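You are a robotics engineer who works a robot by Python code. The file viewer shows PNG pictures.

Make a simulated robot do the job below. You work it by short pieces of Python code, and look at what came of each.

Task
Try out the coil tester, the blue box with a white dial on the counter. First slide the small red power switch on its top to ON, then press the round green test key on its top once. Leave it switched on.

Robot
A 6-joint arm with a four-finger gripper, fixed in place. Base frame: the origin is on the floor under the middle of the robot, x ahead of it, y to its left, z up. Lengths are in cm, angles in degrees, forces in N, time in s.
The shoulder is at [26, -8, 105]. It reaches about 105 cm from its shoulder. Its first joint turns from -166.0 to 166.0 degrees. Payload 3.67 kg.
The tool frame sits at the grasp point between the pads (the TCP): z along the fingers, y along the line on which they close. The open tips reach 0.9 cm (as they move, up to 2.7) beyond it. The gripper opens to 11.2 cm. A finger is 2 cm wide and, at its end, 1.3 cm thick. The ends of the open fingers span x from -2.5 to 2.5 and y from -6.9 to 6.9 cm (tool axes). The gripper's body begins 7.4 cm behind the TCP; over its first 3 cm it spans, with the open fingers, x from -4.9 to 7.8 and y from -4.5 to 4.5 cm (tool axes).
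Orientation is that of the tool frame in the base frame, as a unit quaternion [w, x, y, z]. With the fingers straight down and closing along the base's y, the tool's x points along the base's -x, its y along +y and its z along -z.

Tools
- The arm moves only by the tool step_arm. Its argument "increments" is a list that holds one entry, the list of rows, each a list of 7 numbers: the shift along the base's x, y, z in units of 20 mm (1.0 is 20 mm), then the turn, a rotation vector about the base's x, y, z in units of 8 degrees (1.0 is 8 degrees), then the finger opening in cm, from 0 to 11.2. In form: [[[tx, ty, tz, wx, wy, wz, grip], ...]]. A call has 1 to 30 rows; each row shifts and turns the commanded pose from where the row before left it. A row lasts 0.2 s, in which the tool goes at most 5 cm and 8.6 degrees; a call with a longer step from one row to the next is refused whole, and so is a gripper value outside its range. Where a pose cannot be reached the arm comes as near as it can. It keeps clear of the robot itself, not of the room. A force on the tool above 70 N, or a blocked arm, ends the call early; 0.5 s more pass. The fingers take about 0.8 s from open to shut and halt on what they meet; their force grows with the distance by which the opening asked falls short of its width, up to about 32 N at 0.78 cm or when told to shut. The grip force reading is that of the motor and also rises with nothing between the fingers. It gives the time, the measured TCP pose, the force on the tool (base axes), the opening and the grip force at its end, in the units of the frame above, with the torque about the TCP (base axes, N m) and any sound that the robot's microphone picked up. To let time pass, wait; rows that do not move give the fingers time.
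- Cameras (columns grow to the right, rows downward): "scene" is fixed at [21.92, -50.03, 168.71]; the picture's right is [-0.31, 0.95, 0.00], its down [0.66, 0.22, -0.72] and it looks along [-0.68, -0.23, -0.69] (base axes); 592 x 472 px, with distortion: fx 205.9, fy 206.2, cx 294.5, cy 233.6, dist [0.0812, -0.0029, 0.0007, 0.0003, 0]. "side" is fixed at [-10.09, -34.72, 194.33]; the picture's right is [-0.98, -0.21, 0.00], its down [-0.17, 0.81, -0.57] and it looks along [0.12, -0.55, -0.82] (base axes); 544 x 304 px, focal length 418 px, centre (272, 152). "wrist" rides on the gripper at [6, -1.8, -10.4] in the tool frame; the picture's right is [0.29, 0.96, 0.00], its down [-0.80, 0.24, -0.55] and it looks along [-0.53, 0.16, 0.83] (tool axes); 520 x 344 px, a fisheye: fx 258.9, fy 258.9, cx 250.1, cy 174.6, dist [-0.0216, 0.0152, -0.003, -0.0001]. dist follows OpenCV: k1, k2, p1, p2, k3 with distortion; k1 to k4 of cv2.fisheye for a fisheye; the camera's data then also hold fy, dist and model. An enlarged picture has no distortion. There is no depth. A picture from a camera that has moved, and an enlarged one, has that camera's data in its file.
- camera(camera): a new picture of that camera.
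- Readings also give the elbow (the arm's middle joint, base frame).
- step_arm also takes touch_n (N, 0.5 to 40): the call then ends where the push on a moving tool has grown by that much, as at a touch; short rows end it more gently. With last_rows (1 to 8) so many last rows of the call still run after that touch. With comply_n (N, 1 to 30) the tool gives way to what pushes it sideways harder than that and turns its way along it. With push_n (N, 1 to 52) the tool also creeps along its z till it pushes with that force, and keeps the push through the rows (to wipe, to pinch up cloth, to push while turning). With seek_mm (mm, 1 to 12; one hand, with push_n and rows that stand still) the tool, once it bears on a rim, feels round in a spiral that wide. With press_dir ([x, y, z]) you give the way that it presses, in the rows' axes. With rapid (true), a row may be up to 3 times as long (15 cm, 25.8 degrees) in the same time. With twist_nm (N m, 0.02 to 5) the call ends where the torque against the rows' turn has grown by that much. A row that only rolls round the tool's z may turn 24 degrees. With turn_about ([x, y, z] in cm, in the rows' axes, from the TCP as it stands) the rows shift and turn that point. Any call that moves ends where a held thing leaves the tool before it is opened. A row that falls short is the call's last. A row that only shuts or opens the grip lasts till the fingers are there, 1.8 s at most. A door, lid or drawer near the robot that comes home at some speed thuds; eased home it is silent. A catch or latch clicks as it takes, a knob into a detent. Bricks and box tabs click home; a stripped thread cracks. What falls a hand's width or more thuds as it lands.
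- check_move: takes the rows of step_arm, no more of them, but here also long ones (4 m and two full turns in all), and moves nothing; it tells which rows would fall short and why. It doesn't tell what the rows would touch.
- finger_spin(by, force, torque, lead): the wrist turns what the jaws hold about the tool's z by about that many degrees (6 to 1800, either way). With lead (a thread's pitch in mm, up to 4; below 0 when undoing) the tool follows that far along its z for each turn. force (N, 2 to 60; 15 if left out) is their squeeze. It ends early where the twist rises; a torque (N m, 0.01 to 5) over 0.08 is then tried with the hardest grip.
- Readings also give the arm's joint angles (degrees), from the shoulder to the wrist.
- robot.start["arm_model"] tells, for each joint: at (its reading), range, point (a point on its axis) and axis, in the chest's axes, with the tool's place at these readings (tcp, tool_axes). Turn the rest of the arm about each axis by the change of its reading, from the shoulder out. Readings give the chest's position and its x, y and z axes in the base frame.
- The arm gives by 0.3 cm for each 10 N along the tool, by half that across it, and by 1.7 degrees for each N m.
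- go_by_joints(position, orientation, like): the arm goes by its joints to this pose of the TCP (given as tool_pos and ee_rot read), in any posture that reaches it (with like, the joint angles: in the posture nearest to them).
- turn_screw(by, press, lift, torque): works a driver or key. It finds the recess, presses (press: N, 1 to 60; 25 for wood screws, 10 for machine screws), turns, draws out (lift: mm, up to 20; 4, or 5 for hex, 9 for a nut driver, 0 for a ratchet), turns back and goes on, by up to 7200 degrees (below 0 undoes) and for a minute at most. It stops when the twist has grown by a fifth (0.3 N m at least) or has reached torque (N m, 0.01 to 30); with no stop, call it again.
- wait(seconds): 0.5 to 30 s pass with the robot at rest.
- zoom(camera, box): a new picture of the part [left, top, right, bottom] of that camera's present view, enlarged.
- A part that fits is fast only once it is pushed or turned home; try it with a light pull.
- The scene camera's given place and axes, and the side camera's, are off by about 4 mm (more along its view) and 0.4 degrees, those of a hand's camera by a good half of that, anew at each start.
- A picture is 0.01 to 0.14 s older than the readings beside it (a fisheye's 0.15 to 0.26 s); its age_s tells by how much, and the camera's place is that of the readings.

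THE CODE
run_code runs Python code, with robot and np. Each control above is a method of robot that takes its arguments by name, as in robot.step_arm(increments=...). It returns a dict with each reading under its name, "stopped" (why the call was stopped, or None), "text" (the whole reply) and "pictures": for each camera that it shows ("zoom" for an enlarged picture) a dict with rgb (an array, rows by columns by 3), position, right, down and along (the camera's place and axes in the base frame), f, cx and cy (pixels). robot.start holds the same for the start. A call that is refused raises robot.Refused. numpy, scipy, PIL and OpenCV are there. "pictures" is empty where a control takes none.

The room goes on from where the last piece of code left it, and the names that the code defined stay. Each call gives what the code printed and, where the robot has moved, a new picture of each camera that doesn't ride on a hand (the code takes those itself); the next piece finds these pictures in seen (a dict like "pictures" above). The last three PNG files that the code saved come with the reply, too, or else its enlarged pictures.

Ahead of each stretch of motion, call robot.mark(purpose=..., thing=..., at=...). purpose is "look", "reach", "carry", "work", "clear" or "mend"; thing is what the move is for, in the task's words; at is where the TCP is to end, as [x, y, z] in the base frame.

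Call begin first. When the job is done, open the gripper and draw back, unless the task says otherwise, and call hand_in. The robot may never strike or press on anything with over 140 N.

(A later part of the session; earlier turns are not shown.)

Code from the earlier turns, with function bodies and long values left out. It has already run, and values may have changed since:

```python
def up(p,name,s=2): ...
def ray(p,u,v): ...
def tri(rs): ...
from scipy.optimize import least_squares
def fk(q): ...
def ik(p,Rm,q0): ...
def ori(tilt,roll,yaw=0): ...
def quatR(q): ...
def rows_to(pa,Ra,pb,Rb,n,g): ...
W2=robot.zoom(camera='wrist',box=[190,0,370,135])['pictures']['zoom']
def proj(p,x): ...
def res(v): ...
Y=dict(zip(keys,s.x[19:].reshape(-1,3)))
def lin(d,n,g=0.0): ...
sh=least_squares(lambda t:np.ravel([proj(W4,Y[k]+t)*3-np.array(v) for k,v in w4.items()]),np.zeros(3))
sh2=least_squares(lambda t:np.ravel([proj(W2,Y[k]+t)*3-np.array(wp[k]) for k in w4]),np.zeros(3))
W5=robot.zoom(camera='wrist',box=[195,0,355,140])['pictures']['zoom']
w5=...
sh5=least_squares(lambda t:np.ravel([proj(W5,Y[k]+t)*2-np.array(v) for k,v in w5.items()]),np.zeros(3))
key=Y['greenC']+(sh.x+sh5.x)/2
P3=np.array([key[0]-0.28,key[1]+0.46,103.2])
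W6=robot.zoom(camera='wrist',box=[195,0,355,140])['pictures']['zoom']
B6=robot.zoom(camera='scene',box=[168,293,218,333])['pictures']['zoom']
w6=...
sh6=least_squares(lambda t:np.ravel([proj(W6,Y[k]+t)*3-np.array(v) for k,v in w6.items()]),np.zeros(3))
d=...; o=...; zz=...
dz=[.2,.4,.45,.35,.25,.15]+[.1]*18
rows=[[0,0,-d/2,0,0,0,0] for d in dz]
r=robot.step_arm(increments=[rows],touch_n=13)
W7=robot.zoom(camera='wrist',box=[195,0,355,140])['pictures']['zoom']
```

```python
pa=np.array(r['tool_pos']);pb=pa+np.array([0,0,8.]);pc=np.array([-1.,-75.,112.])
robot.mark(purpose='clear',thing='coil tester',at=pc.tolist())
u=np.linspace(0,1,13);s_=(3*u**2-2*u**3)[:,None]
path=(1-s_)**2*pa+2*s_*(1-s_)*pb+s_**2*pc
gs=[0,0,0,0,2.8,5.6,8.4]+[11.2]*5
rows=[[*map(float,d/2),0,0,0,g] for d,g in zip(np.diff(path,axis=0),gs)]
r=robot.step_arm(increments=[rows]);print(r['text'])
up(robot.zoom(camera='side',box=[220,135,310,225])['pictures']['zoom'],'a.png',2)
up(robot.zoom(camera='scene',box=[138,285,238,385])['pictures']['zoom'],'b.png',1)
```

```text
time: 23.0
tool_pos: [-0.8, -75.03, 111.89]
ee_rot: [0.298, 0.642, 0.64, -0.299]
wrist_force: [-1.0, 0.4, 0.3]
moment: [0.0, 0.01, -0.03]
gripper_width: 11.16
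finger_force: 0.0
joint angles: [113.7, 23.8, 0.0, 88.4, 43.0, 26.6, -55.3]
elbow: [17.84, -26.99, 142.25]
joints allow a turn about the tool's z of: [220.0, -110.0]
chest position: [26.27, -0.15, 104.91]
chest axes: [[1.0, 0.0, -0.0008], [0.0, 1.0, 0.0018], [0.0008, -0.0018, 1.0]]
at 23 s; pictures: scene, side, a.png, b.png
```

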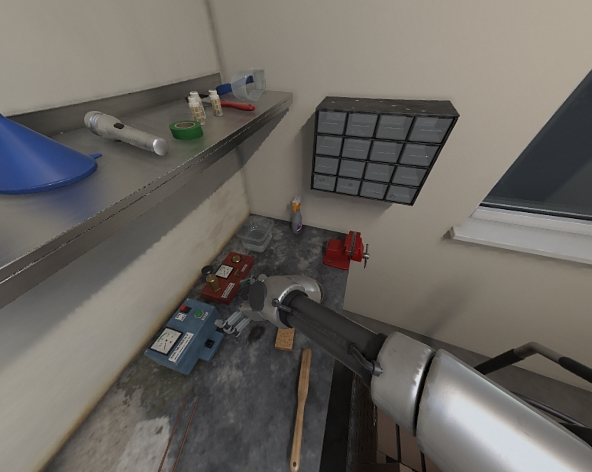

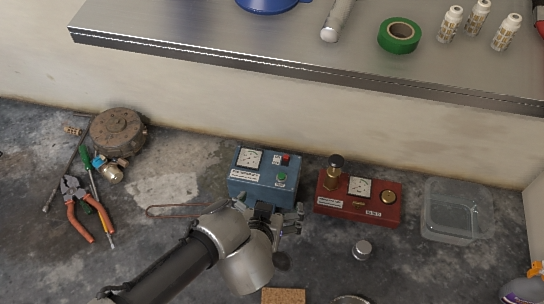

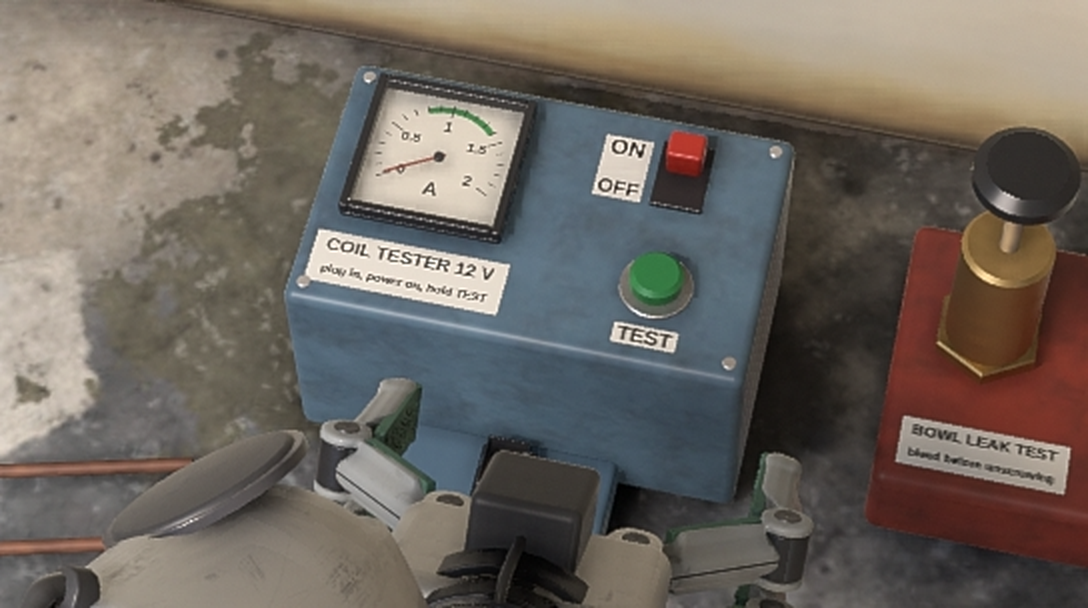

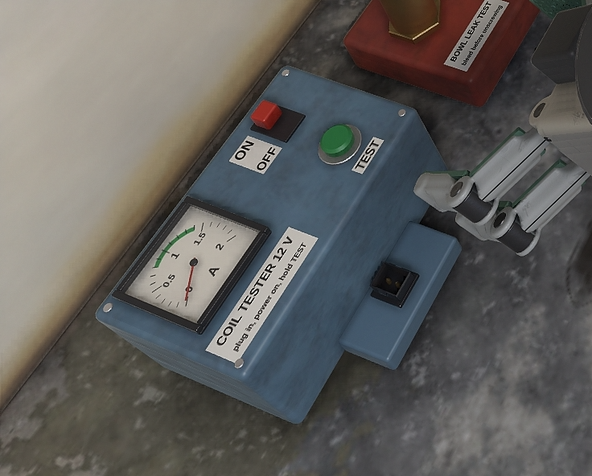

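Request:
hand_in()

```text
Handed in.
```

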